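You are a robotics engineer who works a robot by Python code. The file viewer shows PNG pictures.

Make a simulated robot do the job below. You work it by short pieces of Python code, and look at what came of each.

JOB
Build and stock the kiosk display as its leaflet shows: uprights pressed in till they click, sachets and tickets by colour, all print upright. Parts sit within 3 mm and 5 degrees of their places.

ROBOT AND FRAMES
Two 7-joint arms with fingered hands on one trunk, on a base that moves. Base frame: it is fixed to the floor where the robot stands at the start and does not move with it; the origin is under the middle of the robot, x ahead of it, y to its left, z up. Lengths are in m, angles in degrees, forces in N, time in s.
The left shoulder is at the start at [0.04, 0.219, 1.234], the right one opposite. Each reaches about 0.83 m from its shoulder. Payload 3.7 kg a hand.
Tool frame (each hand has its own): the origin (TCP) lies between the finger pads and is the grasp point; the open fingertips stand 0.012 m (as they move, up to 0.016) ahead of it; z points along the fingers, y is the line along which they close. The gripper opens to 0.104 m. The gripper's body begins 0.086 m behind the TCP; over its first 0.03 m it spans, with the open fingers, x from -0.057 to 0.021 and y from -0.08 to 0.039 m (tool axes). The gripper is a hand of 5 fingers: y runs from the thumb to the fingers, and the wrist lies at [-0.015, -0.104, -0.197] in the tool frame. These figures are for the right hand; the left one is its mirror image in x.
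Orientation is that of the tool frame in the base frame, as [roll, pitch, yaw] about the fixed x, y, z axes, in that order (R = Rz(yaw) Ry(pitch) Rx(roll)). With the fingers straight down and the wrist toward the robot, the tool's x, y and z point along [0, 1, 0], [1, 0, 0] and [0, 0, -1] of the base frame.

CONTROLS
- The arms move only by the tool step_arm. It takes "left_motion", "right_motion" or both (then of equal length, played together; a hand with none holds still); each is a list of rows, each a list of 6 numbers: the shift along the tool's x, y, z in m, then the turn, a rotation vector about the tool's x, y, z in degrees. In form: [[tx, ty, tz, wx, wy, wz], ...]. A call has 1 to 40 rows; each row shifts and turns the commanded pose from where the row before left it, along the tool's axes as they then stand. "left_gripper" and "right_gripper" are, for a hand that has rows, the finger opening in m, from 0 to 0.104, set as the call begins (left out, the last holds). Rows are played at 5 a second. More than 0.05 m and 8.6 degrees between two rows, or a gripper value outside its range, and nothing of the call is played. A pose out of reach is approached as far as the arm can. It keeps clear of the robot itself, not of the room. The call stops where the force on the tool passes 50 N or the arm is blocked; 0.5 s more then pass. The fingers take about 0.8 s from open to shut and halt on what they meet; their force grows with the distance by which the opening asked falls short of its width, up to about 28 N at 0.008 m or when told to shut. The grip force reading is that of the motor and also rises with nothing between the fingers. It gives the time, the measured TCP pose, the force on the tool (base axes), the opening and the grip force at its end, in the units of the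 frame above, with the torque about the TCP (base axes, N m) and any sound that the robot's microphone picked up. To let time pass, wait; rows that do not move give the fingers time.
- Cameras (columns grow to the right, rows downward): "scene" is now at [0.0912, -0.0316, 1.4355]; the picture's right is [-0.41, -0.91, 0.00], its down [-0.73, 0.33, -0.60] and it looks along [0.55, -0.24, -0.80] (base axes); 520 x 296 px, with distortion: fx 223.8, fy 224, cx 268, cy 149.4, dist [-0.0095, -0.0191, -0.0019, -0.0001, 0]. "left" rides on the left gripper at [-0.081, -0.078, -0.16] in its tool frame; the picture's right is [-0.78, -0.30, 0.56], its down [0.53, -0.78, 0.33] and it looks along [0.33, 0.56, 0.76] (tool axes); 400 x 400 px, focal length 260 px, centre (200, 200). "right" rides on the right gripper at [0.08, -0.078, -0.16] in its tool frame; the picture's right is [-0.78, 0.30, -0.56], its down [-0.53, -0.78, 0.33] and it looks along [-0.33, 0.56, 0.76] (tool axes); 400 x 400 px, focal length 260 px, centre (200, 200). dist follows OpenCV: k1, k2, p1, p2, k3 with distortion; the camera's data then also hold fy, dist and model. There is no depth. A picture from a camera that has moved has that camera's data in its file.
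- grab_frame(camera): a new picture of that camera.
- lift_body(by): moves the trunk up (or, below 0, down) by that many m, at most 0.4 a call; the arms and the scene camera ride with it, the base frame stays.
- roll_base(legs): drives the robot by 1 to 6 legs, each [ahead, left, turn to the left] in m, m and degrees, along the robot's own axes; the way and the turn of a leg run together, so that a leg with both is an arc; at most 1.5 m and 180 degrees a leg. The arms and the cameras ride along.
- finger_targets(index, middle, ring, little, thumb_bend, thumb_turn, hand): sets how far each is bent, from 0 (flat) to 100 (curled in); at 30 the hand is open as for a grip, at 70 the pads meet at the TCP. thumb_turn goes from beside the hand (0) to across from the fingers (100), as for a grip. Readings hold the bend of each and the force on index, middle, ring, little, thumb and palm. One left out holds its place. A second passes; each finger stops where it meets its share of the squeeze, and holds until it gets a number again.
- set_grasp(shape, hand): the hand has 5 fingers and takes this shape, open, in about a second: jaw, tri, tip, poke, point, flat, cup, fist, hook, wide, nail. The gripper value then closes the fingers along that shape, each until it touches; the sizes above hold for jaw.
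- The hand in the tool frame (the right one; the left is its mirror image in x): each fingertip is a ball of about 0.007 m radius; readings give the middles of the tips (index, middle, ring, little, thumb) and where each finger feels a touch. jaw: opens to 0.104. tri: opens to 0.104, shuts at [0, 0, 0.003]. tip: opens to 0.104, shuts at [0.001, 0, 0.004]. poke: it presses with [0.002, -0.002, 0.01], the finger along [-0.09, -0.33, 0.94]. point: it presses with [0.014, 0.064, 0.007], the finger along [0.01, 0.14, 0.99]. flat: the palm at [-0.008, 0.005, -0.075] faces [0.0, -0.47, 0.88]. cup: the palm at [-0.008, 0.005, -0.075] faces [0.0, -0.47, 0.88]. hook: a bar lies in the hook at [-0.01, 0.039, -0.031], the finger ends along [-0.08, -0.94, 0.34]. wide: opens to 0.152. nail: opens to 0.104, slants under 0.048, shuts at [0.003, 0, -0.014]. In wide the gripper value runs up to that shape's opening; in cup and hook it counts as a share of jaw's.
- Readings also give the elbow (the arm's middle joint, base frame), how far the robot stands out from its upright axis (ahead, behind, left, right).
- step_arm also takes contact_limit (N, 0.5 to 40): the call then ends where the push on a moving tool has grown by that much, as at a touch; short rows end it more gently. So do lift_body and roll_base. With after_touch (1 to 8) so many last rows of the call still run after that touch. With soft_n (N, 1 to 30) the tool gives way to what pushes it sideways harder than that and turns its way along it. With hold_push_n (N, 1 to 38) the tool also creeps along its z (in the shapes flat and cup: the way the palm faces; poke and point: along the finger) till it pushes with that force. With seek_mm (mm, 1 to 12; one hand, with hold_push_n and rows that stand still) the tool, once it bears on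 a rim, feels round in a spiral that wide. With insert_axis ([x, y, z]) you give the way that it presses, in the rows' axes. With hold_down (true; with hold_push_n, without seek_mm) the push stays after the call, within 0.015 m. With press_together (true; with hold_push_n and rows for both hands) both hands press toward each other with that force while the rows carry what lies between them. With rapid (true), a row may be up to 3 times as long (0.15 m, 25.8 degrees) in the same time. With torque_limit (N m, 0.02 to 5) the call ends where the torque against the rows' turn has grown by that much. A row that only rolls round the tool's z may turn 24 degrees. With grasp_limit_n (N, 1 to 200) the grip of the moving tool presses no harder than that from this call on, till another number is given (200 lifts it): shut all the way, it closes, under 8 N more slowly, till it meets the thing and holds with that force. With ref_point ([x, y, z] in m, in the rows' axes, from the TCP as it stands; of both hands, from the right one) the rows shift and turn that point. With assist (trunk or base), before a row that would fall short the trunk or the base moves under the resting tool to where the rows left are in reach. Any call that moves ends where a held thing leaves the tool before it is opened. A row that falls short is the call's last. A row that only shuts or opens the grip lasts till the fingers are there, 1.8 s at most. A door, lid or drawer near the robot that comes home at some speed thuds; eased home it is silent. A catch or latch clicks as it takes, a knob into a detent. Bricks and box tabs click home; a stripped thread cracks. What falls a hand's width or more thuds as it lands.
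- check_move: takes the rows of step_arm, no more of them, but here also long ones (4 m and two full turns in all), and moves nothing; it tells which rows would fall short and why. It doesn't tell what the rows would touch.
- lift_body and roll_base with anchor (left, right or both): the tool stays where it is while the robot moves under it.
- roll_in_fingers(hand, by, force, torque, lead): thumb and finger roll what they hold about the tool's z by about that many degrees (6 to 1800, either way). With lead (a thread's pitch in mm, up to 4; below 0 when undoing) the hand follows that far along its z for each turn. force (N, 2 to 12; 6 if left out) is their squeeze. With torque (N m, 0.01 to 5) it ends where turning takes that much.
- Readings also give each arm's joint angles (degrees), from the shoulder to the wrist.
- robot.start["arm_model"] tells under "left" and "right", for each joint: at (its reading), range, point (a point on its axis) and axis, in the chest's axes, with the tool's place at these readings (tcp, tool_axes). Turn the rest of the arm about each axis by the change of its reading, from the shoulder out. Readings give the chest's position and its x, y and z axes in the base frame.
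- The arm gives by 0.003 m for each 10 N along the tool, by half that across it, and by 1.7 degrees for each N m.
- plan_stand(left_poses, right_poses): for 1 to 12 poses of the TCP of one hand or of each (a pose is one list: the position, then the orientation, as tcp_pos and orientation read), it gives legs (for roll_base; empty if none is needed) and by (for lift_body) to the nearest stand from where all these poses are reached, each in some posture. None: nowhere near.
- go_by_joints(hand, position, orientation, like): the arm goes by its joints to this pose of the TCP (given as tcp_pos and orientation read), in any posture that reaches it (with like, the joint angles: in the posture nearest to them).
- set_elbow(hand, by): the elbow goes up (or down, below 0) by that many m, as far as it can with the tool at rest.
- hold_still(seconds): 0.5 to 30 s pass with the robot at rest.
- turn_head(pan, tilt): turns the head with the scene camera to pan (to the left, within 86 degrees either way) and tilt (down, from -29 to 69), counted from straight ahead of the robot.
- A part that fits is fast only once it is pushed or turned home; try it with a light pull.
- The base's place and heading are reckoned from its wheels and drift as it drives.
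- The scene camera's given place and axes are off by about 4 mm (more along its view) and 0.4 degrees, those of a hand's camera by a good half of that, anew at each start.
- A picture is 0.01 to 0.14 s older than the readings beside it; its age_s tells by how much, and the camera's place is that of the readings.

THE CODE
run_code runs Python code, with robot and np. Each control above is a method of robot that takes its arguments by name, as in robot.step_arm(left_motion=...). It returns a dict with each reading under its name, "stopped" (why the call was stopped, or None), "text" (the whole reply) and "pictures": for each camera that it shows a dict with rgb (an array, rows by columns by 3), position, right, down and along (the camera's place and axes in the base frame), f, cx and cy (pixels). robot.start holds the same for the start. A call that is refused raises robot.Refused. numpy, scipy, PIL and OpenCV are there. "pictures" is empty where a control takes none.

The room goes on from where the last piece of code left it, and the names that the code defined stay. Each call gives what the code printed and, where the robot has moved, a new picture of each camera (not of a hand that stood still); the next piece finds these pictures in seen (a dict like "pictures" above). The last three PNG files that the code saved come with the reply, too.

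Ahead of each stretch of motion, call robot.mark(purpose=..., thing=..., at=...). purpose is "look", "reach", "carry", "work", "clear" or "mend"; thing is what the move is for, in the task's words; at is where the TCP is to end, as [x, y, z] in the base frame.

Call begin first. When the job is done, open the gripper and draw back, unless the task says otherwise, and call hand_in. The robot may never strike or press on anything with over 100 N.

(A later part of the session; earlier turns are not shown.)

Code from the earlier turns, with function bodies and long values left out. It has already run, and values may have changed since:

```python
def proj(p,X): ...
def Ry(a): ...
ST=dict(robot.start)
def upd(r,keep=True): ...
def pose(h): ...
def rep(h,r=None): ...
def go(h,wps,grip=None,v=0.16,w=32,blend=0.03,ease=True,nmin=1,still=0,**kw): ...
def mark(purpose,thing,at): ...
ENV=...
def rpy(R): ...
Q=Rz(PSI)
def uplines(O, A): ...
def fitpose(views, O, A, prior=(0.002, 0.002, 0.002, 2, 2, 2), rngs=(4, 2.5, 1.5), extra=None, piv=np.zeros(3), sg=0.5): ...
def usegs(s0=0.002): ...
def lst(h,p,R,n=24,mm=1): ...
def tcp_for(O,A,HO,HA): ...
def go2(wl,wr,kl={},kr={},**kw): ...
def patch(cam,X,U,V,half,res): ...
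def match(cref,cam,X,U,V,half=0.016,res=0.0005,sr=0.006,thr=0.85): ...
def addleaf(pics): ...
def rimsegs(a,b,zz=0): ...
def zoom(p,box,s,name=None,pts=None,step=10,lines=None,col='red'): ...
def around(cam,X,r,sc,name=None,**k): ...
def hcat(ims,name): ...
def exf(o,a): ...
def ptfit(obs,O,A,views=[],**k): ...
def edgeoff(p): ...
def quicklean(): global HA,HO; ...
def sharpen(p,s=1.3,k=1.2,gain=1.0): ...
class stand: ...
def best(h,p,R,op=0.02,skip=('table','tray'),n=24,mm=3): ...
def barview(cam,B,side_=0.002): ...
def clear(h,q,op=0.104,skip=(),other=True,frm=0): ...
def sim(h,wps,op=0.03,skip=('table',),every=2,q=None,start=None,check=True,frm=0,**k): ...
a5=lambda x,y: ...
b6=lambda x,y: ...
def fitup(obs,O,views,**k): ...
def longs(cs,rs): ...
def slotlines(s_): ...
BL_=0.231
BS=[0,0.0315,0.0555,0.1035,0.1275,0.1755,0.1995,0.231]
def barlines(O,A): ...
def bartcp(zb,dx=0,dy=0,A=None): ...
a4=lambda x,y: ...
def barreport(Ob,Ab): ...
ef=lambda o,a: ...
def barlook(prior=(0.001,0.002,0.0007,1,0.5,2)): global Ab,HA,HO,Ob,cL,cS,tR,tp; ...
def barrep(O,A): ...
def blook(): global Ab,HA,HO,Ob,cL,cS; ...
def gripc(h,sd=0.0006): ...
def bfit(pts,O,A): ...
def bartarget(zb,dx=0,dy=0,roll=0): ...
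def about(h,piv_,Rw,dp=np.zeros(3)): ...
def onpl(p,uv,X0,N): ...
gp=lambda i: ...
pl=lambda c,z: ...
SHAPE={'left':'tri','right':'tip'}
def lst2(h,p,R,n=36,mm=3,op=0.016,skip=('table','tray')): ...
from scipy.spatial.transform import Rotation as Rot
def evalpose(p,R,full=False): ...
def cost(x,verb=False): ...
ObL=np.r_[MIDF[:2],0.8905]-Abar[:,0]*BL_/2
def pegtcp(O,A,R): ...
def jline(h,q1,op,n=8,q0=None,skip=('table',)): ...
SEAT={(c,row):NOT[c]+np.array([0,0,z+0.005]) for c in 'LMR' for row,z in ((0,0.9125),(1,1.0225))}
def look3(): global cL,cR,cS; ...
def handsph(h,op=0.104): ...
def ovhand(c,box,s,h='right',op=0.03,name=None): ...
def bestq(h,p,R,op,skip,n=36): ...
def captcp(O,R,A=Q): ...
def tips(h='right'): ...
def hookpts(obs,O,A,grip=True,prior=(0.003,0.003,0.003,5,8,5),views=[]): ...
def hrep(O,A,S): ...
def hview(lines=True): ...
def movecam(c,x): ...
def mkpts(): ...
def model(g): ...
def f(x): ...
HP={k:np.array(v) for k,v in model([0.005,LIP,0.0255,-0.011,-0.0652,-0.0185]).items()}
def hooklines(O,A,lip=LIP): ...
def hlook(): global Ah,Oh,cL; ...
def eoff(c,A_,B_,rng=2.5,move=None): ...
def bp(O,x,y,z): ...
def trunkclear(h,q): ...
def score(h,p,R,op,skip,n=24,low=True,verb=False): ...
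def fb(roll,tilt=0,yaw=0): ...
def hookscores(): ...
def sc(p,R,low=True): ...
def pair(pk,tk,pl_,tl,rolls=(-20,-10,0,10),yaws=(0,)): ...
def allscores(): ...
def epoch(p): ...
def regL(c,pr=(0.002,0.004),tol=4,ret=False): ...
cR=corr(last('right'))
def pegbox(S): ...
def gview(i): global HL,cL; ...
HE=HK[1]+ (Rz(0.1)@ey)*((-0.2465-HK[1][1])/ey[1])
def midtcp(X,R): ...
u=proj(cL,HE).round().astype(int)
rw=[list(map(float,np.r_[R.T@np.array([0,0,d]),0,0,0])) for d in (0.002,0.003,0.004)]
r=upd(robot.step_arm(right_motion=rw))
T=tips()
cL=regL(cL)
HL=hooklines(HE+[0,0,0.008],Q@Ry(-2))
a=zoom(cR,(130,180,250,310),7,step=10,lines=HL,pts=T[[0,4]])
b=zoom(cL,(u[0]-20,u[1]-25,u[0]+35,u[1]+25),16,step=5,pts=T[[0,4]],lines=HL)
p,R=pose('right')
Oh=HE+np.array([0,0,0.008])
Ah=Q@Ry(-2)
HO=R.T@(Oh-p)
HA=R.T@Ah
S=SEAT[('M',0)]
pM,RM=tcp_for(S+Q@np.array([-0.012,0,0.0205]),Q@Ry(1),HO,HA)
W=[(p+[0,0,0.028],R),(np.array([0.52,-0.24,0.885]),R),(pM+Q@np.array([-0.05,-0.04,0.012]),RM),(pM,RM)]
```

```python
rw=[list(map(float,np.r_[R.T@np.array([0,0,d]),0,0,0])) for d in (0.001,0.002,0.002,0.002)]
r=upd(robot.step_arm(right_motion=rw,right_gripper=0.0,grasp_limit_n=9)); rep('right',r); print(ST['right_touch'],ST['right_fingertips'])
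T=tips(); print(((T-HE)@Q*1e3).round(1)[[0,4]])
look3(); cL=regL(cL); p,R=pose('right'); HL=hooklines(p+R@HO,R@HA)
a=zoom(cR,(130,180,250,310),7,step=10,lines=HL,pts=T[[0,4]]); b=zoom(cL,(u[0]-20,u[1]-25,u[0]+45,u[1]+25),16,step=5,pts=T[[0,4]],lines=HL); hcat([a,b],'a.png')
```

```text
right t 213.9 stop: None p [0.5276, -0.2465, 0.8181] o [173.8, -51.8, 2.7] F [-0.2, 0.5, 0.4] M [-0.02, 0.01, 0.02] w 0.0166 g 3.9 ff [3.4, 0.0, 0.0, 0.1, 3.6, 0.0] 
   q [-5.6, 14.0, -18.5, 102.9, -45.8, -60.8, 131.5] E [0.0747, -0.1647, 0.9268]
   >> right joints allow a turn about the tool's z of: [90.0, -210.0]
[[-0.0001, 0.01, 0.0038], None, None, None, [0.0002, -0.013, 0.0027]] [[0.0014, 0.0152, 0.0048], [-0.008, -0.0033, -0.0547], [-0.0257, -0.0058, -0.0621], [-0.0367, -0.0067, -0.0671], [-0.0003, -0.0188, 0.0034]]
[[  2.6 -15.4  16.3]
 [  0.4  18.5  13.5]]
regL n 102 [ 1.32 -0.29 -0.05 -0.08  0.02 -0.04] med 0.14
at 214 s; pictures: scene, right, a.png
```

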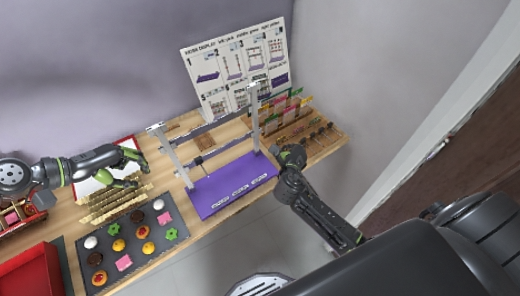

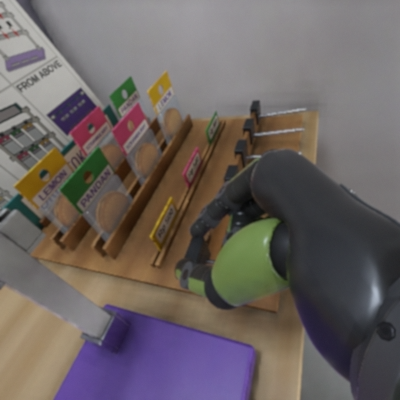

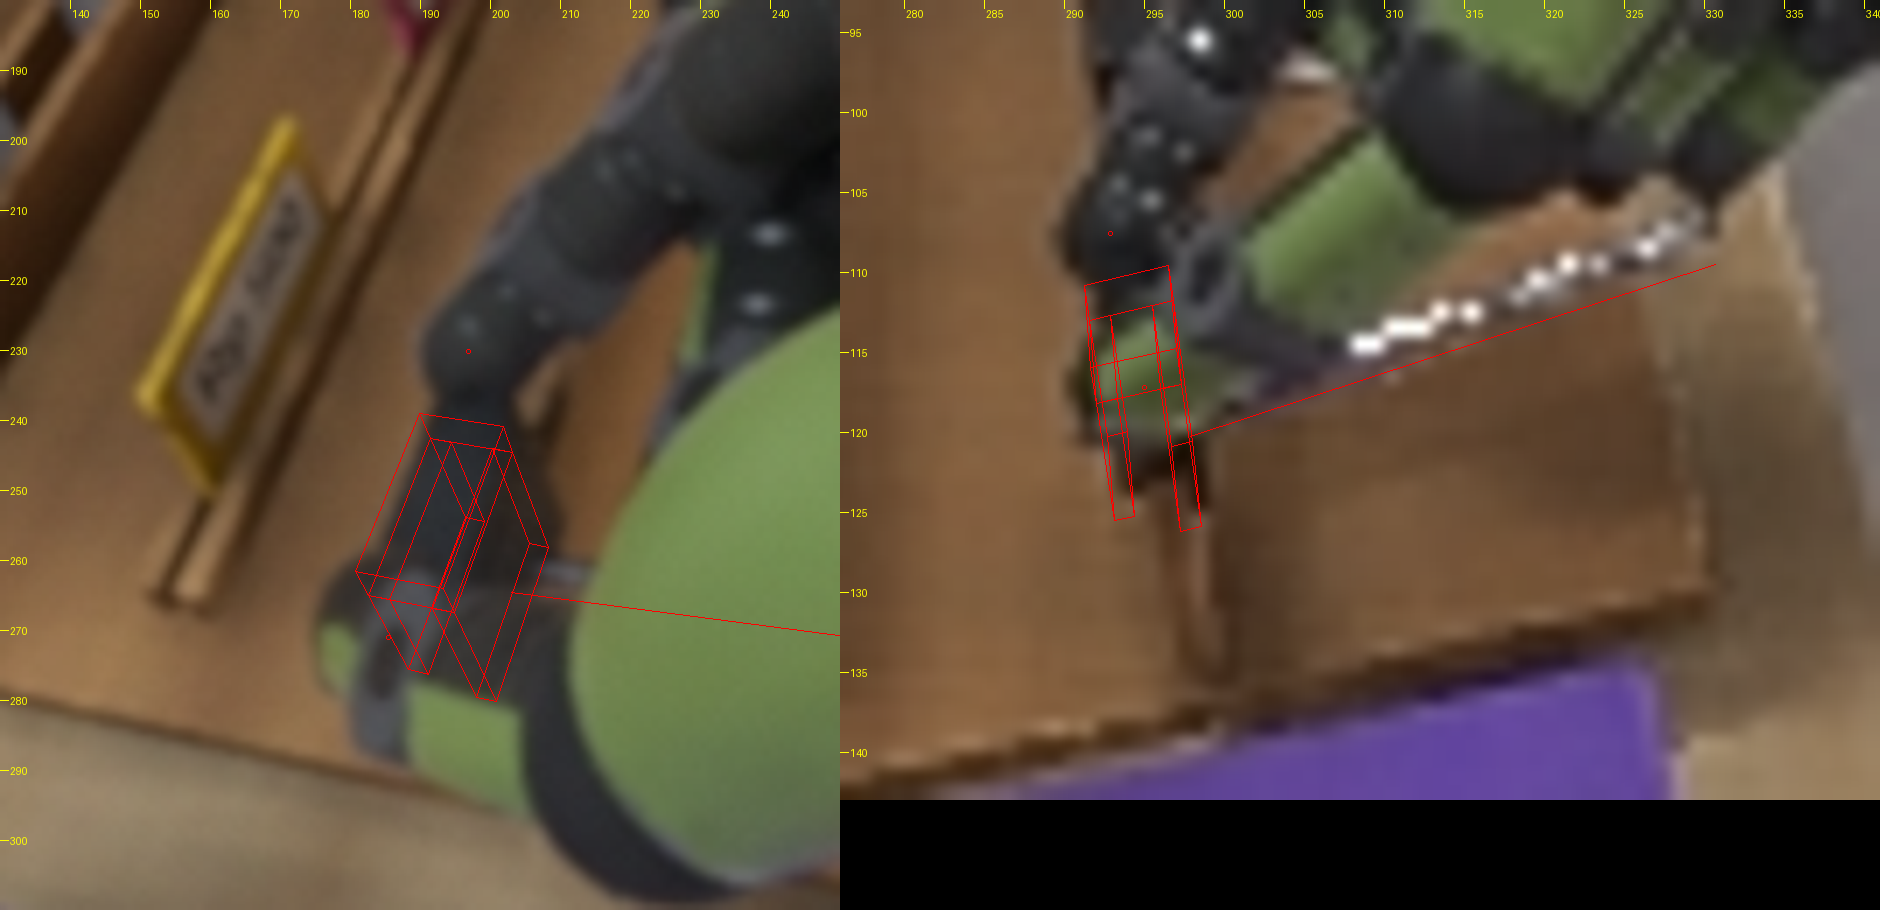

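```python
p,R=pose('right')
pM,RM=tcp_for(S+Q@np.array([-0.014,0,0.0205]),Q@Ry(1),HO,HA)
mark('carry','hook 2 to the lower middle notch',pM)
W=[(p+[0,0,0.022],R),(np.array([0.52,-0.24,0.885]),R),(pM+Q@np.array([-0.05,-0.04,0.008]),RM),(pM,RM)]
r=go('right',W,v=0.11)
hlook()
```

```text
right t 217.4 stop: None p [0.5752, -0.0614, 0.9404] o [173.9, -49.0, 2.5] F [-0.7, 0.6, -1.0] M [-0.01, 0.01, -0.02] w 0.0166 g 3.8 ff [3.6, 0.0, 0.0, 0.1, 3.5, 0.1] 
   q [15.7, -0.3, -46.0, 106.6, -50.3, -99.7, 123.5] E [0.2021, -0.1048, 0.9364]
   >> right joints allow a turn about the tool's z of: [10.0, -200.0]
regL n 103 [ 1.4  -0.4  -0.07 -0.06  0.05 -0.01] med 0.13
cap rel [-14.1  -0.2  20.7] bottom rel [-14.4  -0.3  -4.3] roll,pitch,yaw [-0.2  0.8 -0.1]
[0.0014, 0.0152, 0.0048] [-0.0003, -0.0188, 0.0034] [3.6, 0.0, 0.0, 0.1, 3.5, 0.1]
at 217 s; pictures: scene, right, a.png, b.png
```

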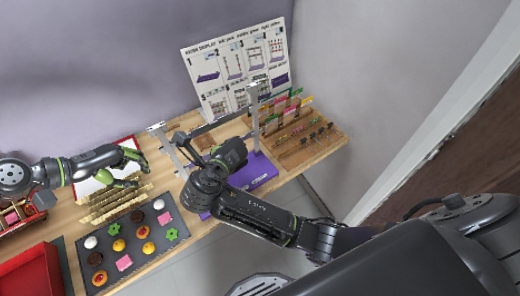

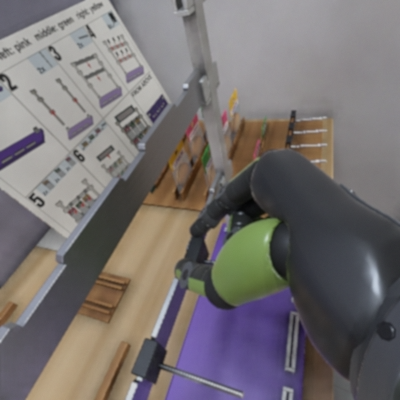

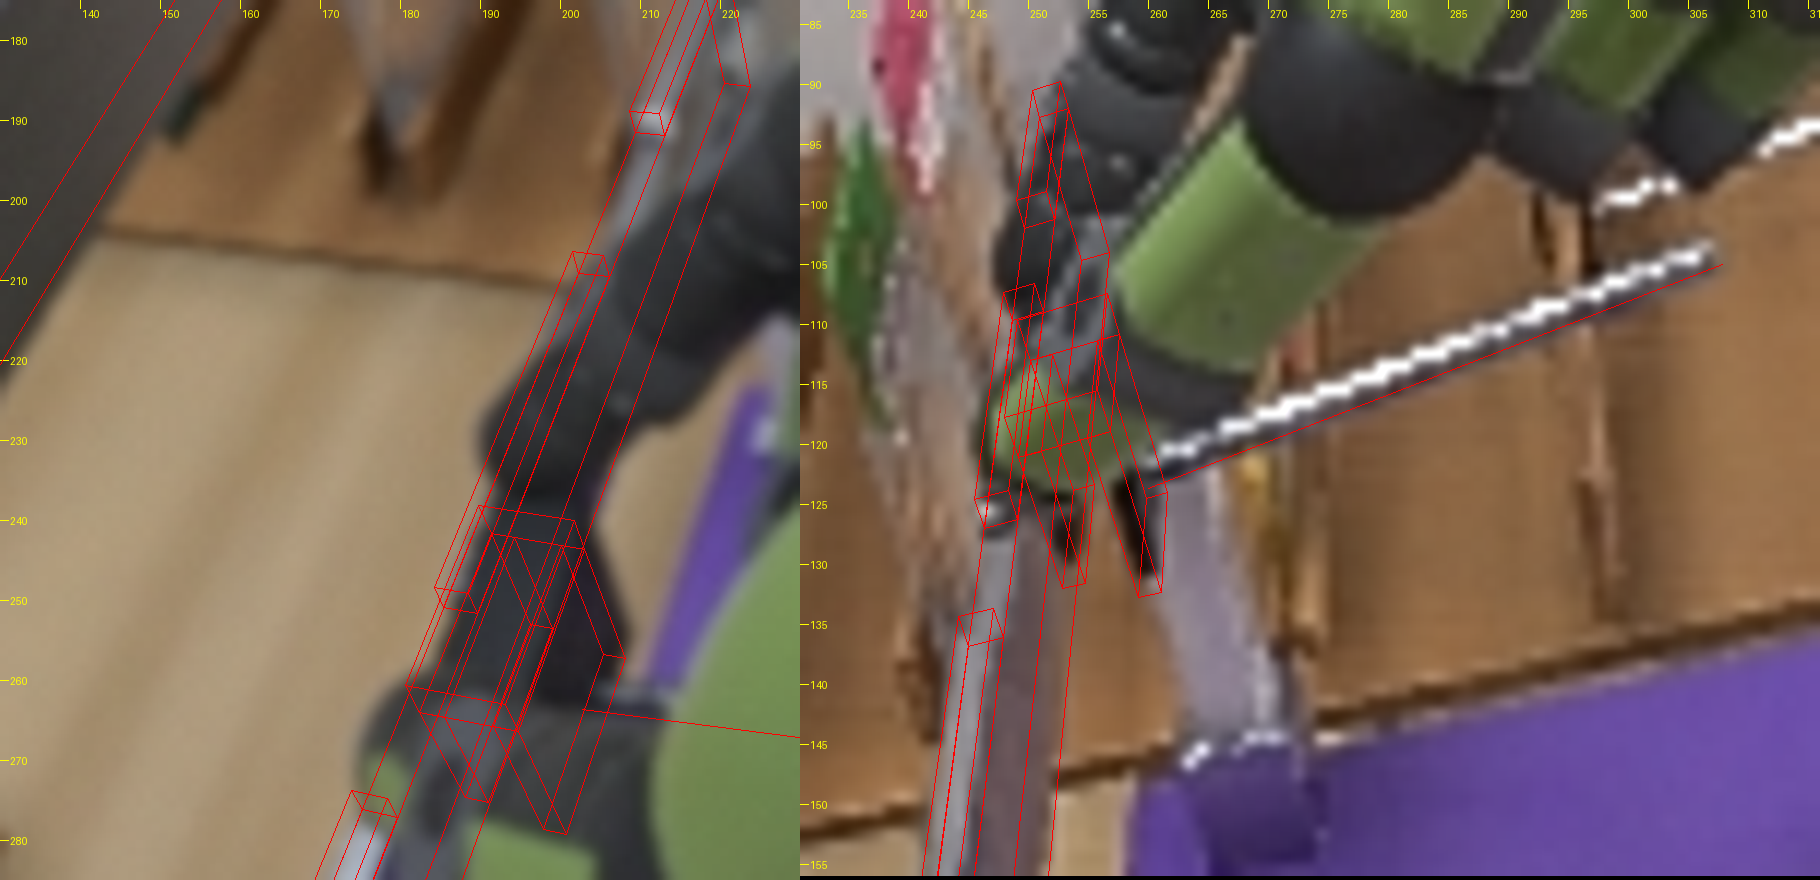

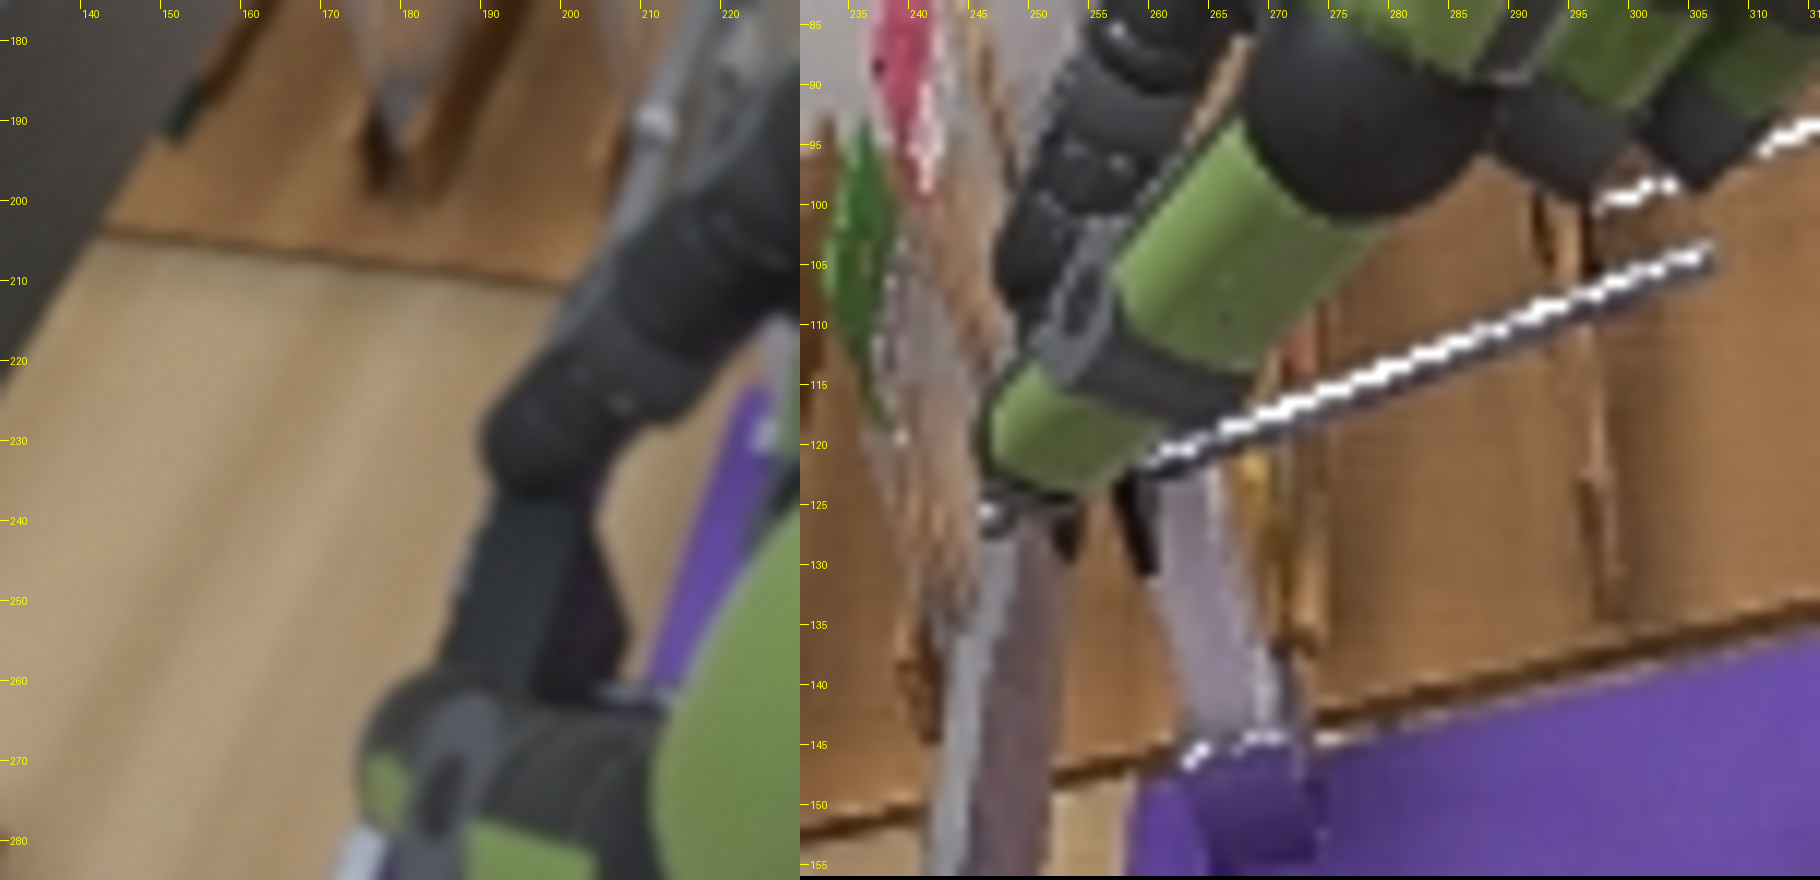

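```python
print(HP)
obs=[(cL,{'pBL':(259.9,131.0),'lBL':(253.3,129.8),'tip':(307,104.3),'root':(258.5,122.3)}),(cR,{'pBR':(208.8,255.5)})]
o_,a_=hookpts(obs,Oh,Ah); hrep(o_,a_,S)
Oh,Ah=o_,a_
hcat(hview(),'a.png')
```

```text
{'pBL': array([-0.005 ,  0.01  , -0.0255]), 'pBR': array([-0.005 , -0.01  , -0.0255]), 'TL': array([-0.005,  0.01 ,  0.   ]), 'TR': array([-0.005, -0.01 ,  0.   ]), 'tip': array([-0.0652,  0.    , -0.011 ]), 'root': array([-0.005 ,  0.    , -0.0185]), 'TLb': array([0.005, 0.01 , 0.   ]), 'TRb': array([ 0.005, -0.01 ,  0.   ]), 'lBL': array([ 0.005,  0.01 , -0.022]), 'lBR': array([ 0.005, -0.01 , -0.022])}
fit mm [ 0.6 -1.3  1.7] deg [ 0.19  1.07 -3.76] sd [0.5 1.  0.7] [1.83 1.1  1.89] rms 0.95 n 19
[ 0.5 -0.  -2.6  1.6  0.3 -0.1  1.9 -0.1 -0.3 -0.2 -0.3  0.4 -1.5]
cap rel [-13.4  -1.5  22.4] bottom rel [-14.2  -1.5  -2.6] roll,pitch,yaw [-0.1  1.9 -3.9]
at 217 s; pictures: a.png
```

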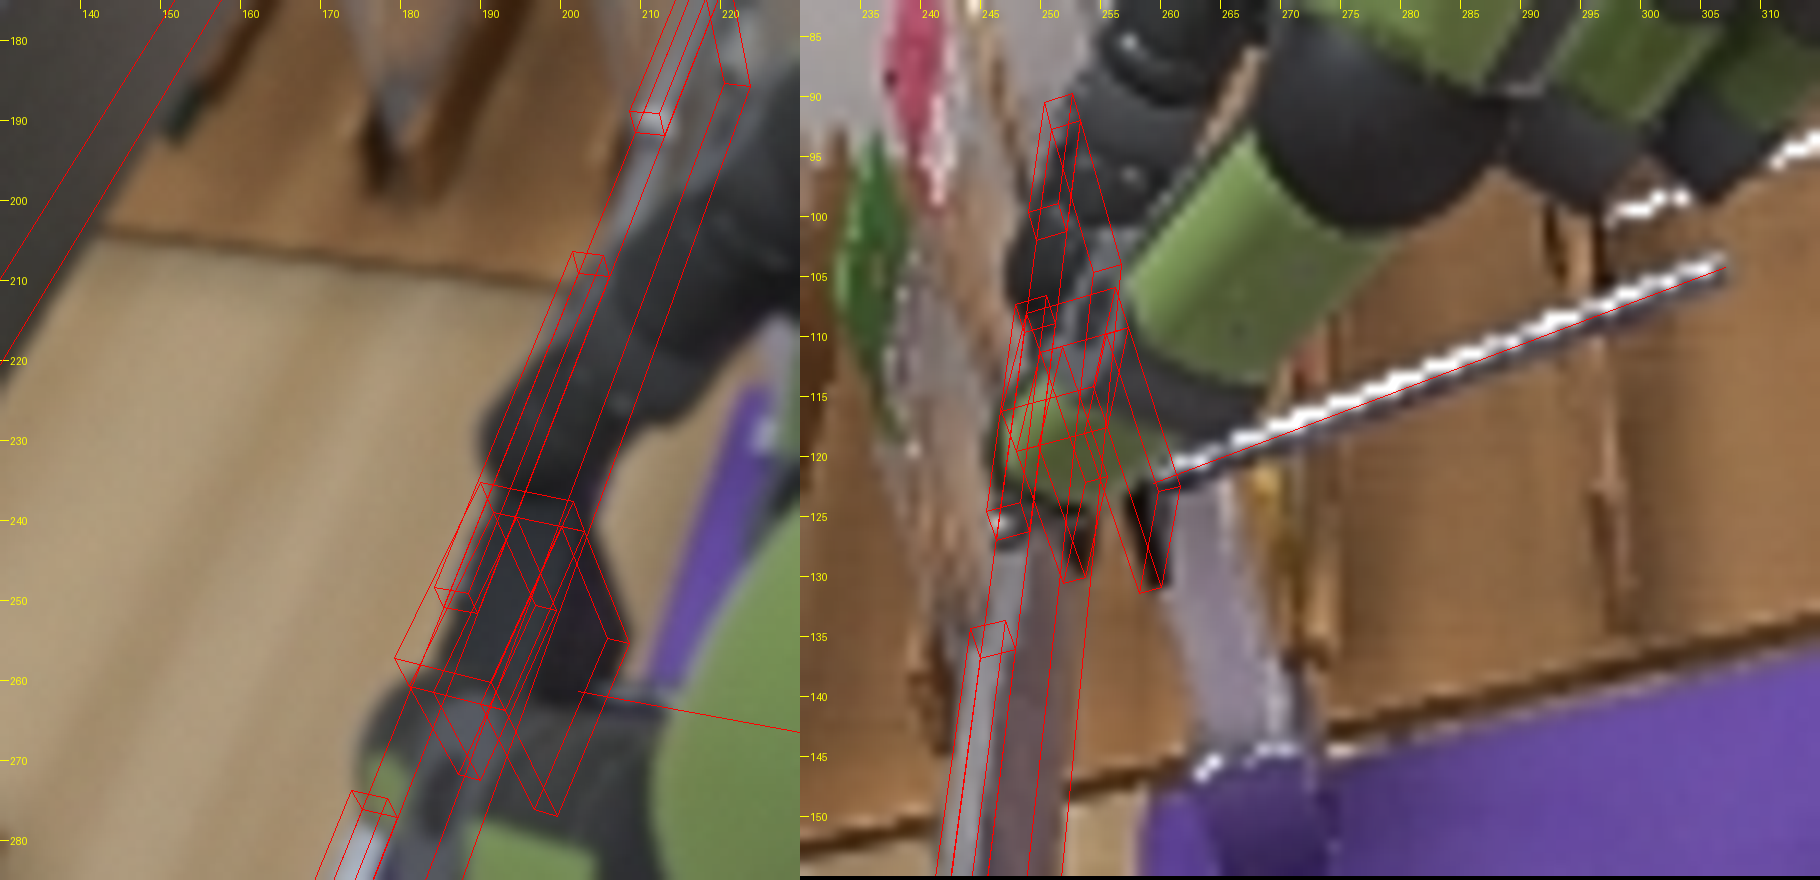

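```python
p,R=pose('right')
obs=[(cL,{'pBL':(259.9,131.0),'lBL':(253.3,129.8),'tip':(307,104.3)}),(cR,{'pBR':(208.8,255.5)})]
views=[(cR,[((0.005,-0.007,0),(0.005,0.008,0)),((-0.005,-0.01,-0.008),(-0.005,-0.01,-0.024)),((-0.005,-0.007,0),(-0.005,0.008,0))])]
o_,a_=hookpts(obs,p+R@HO,R@HA,views=views); hrep(o_,a_,S)
Oh,Ah=o_,a_
hcat(hview(),'a.png')
print(BS,BL_, (ObL-S)@Q)
```

```text
fit mm [ 0.4 -1.3  1.6] deg [ 0.18  0.91 -3.4 ] sd [0.6 1.  0.9] [1.85 1.17 2.12] rms 0.85 n 17
[ 0.8  0.  -2.3  1.6  0.7 -0.1 -0.  -0.1 -0.2  0.4 -1.5]
cap rel [-13.6  -1.5  22.3] bottom rel [-14.3  -1.5  -2.7] roll,pitch,yaw [-0.1  1.7 -3.5]
[0, 0.0315, 0.0555, 0.1035, 0.1275, 0.1755, 0.1995, 0.231] 0.231 [-0.     -0.1155 -0.0262]
at 217 s; pictures: a.png
```

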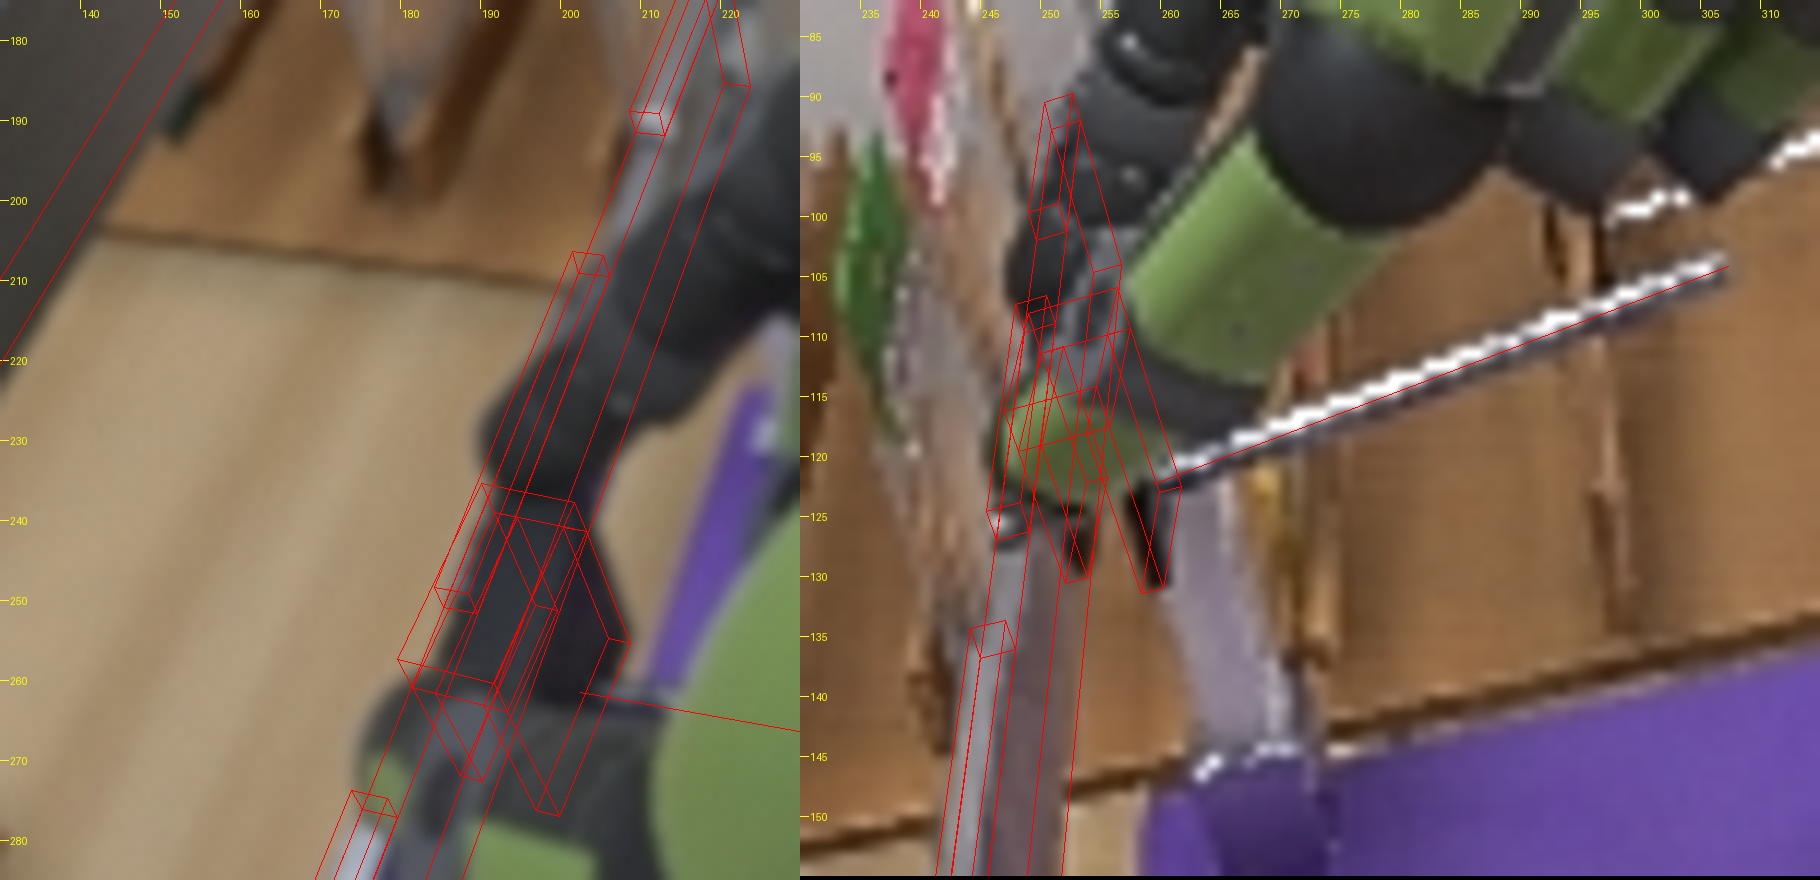

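```python
def linecon(cam,o,a,A_,B_,uvs,sg=0.4):
    u0=proj(cam,o+a@np.array(A_));u1=proj(cam,o+a@np.array(B_)); d=(u1-u0)/np.linalg.norm(u1-u0); n=np.array([-d[1],d[0]])
    return (np.array(uvs)-u0)@n/sg
def hookfit(obs,lns,O,A,prior=(0.003,0.003,0.003,5,8,5),gr=(0,0,0.0012),gs=(0.0015,0.001,0.0015)):
    T=tips(); mid=(T[0]+T[4])/2
    def ef(o,a):
        r=[(proj(c_,o+a@np.array(HP[n]))-uv)/0.5 for c_,d in obs for n,uv in d.items()]
        r+=[linecon(c_,o,a,A_,B_,uv) for c_,A_,B_,uv in lns]
        if gr is not None: r.append((a.T@(mid-o)-np.array(gr))/np.array(gs))
        return np.concatenate(r)
    o,a=fitpose([],O,A,extra=ef,prior=prior,rngs=(1,)); print(ef(o,a).round(1)); return o,a
im=cR['rgb'].astype(float).mean(2)
for y in (238,241,244,247,250,253,256,258): print(y,im[y,182:212].round().astype(int))
hcat([zoom(cR,(175,225,220,270),20,step=5)],'a.png')
im=np.clip(cR['rgb'].astype(float)*2.5,0,255).astype(np.uint8); c2=dict(cR); c2['rgb']=im
zoom(c2,(175,225,220,270),20,'a.png',step=5)
```

```text
238 [137 137 135 136 136 136 139 133 110  77  50  46  45  43  43  42  42  43  41  40  38  45  78 115 139 143 138 136 132 131]
241 [136 136 137 137 139 138 124  98  68  52  49  50  49  48  49  49  48  46  47  45  37  44  81 120 138 139 137 132 129 127]
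244 [138 137 138 139 138 129 106  75  53  51  52  52  51  50  52  51  51  52  48  41  35  35  44  78 114 132 134 130 127 124]
247 [136 138 140 138 128 110  80  56  52  51  53  53  53  53  53  54  54  52  43  39  39  37  37  47  77 109 127 129 126 123]
250 [138 141 142 126  94  61  51  53  52  53  54  54  53  56  56  54  53  46  39  37  37  38  41  42  47  75 107 123 125 127]
253 [142 145 135 106  72  52  50  52  54  53  54  54  55  57  57  54  46  39  39  37  40  41  43  41  41  45  72 105 122 127]
256 [144 132 100  64  50  50  52  53  55  54  55  56  57  58  53  44  40  37  35  37  38  39  36  34  35  48  86 119 129 121]
258 [116  98  77  64  59  58  57  57  54  55  56  58  57  55  47  39  35  36  35  38  38  37  35  32  42  77 114 131 127 113]
at 217 s; pictures: a.png
```

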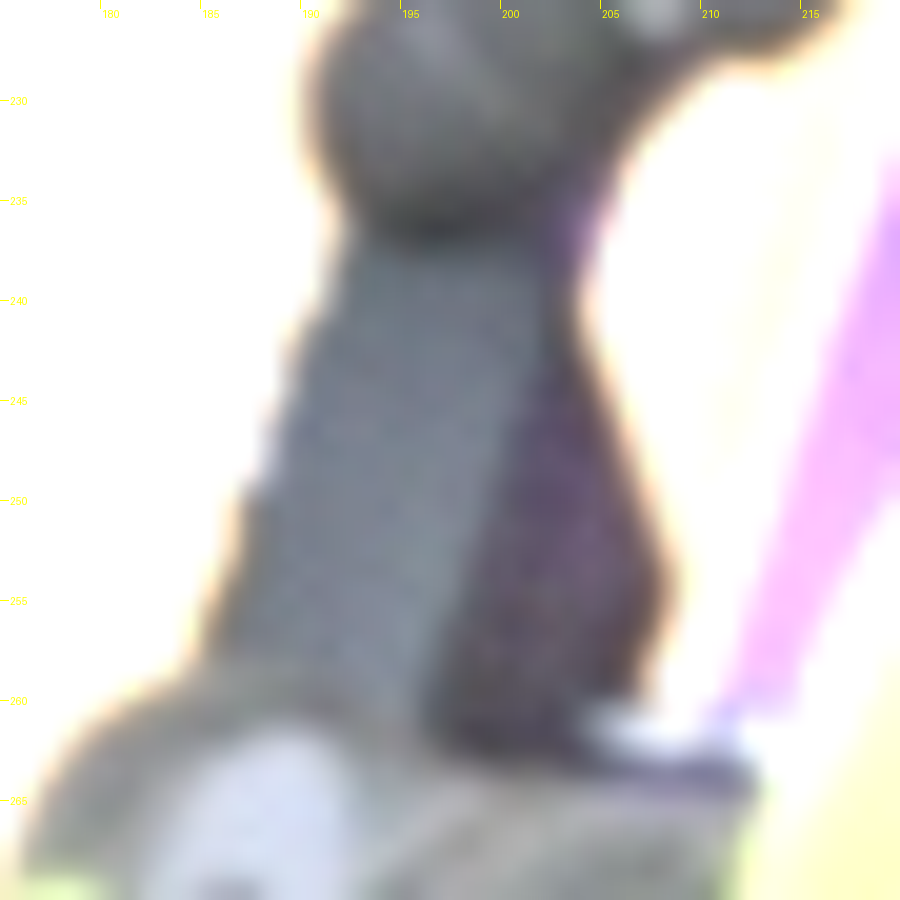

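```python
obs=[(cL,{'pBL':(259.9,131.0),'lBL':(253.3,129.8),'tip':(307,104.3)}),(cR,{'pBR':(209,255.0)})]
lns=[(cR,HP['TRb'],HP['TLb'],[(191.0,238.5),(189.6,241.5),(188.8,244.5),(187.9,247.5),(186.6,250.5),(185.8,253.5),(184.6,256.5)]),
(cR,HP['TR'],HP['TL'],[(201.1,244.5),(200.2,247.5),(199.4,250.5),(198.4,253.5),(197.4,256.5),(196.6,258.5)]),
(cR,HP['TR'],HP['pBR'],[(205.7,244.5),(206.7,247.5),(207.7,250.5)]),(cR,HP['root'],HP['tip'],[(206,262.2),(211,262.8)])]
o_,a_=hookfit(obs,lns,p+R@HO,R@HA); hrep(o_,a_,S)
Oh,Ah=o_,a_
hcat(hview(),'a.png')
```

```text
fit mm [-1.3 -1.3  0.3] deg [-0.82 -1.4   1.37] sd [0.4 0.7 0.9] [1.65 0.74 0.86] rms 1.12 n 35
[ 3.8  0.7  0.7  2.5  3.3  0.3  0.6  0.5 -0.6  0.1 -0.6 -1.1 -0.6 -1.4 -1.1  1.   0.7  0.2  0.2  0.2  0.6 -0.2 -0.2 -0.1  0.5  0.5  1.   0.4 -0.6]
cap rel [-15.4  -1.6  21.1] bottom rel [-15.1  -2.   -3.9] roll,pitch,yaw [-1.  -0.6  1.3]
at 217 s; pictures: a.png
```

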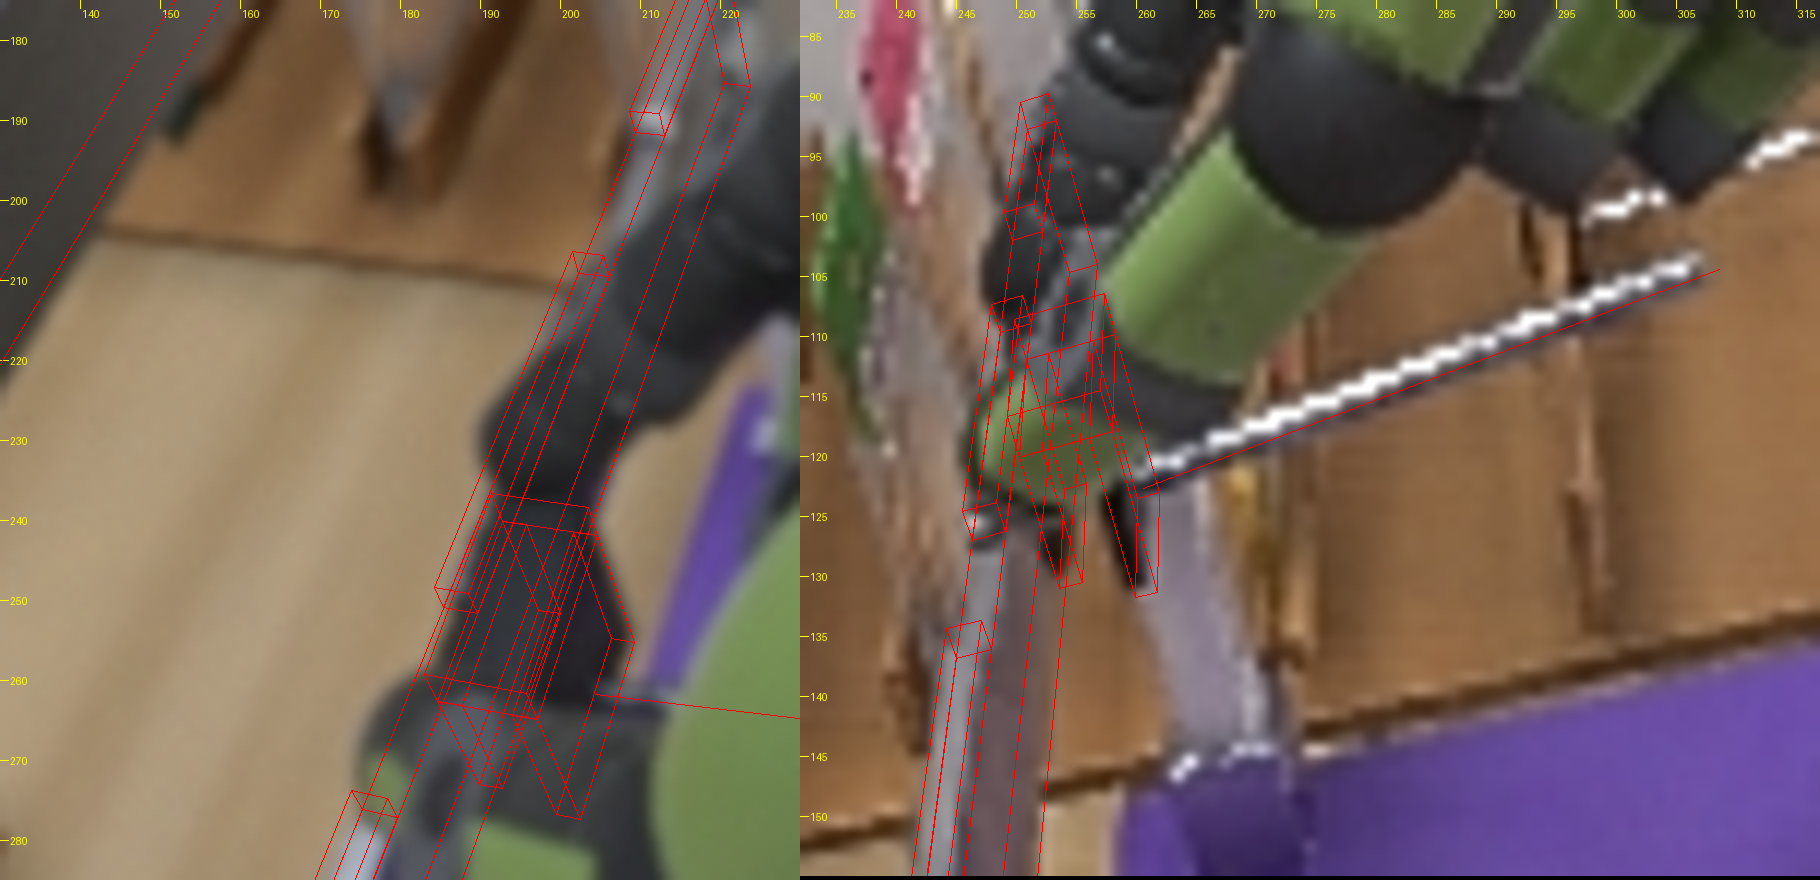

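```python
def rel(h,steps,grip=None,still=0,**kw):
    # steps: list of work-frame displacements in mm (cumulative waypoints) [x,y,z] or [x,y,z,rx,ry,rz], rotation about piv
    p,R=pose(h); piv=kw.pop('piv',p); v=kw.pop('v',0.03); w=kw.pop('w',15); W=[]
    for s_ in steps:
        s_=np.r_[s_,np.zeros(6-len(s_))]; Rw=Q@Rot.from_rotvec(s_[3:],degrees=True).as_matrix()@Q.T
        W.append((piv+Rw@(p-piv)+Q@s_[:3]/1e3,Rw@R))
    return go(h,W,grip=grip,v=v,w=w,blend=kw.pop('blend',0.002),still=still,**kw)
Oh=S+Q@np.array([-13.6,-1.5,21.8])/1e3; Ah=Q@Rot.from_euler('xyz',[-0.6,0.3,1.0],degrees=True).as_matrix()
p,R=pose('right'); HO=R.T@(Oh-p); HA=R.T@Ah
mark('carry','hook 2 over the lower middle notch',p+Q@np.array([0.013,0.0013,-0.002]))
r=rel('right',[[4,1.3,-1.8,0,0,-0.7],[13.0,1.3,-2.3,0,0,-0.7]],piv=Oh,v=0.02,contact_limit=4)
hlook()
```

```text
right t 218.8 stop: None p [0.5883, -0.0606, 0.9379] o [174.0, -48.9, 1.9] F [0.0, -0.2, -0.6] M [0.0, -0.02, 0.0] w 0.0166 g 3.8 ff [3.4, 0.0, 0.0, 0.0, 3.5, 0.1] 
   q [17.3, -1.7, -45.1, 103.2, -50.0, -98.6, 124.2] E [0.2108, -0.098, 0.9369]
   >> right joints allow a turn about the tool's z of: [10.0, -200.0]
regL n 98 [ 1.24 -0.47  0.01 -0.04  0.04 -0.  ] med 0.21
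cap rel [-0.5 -0.2 19.3] bottom rel [-0.7 -0.5 -5.7] roll,pitch,yaw [-0.5  0.4  0.5]
[0.0014, 0.0152, 0.0048] [-0.0003, -0.0188, 0.0034] [3.4, 0.0, 0.0, 0.0, 3.5, 0.1]
at 219 s; pictures: scene, right, a.png, b.png
```

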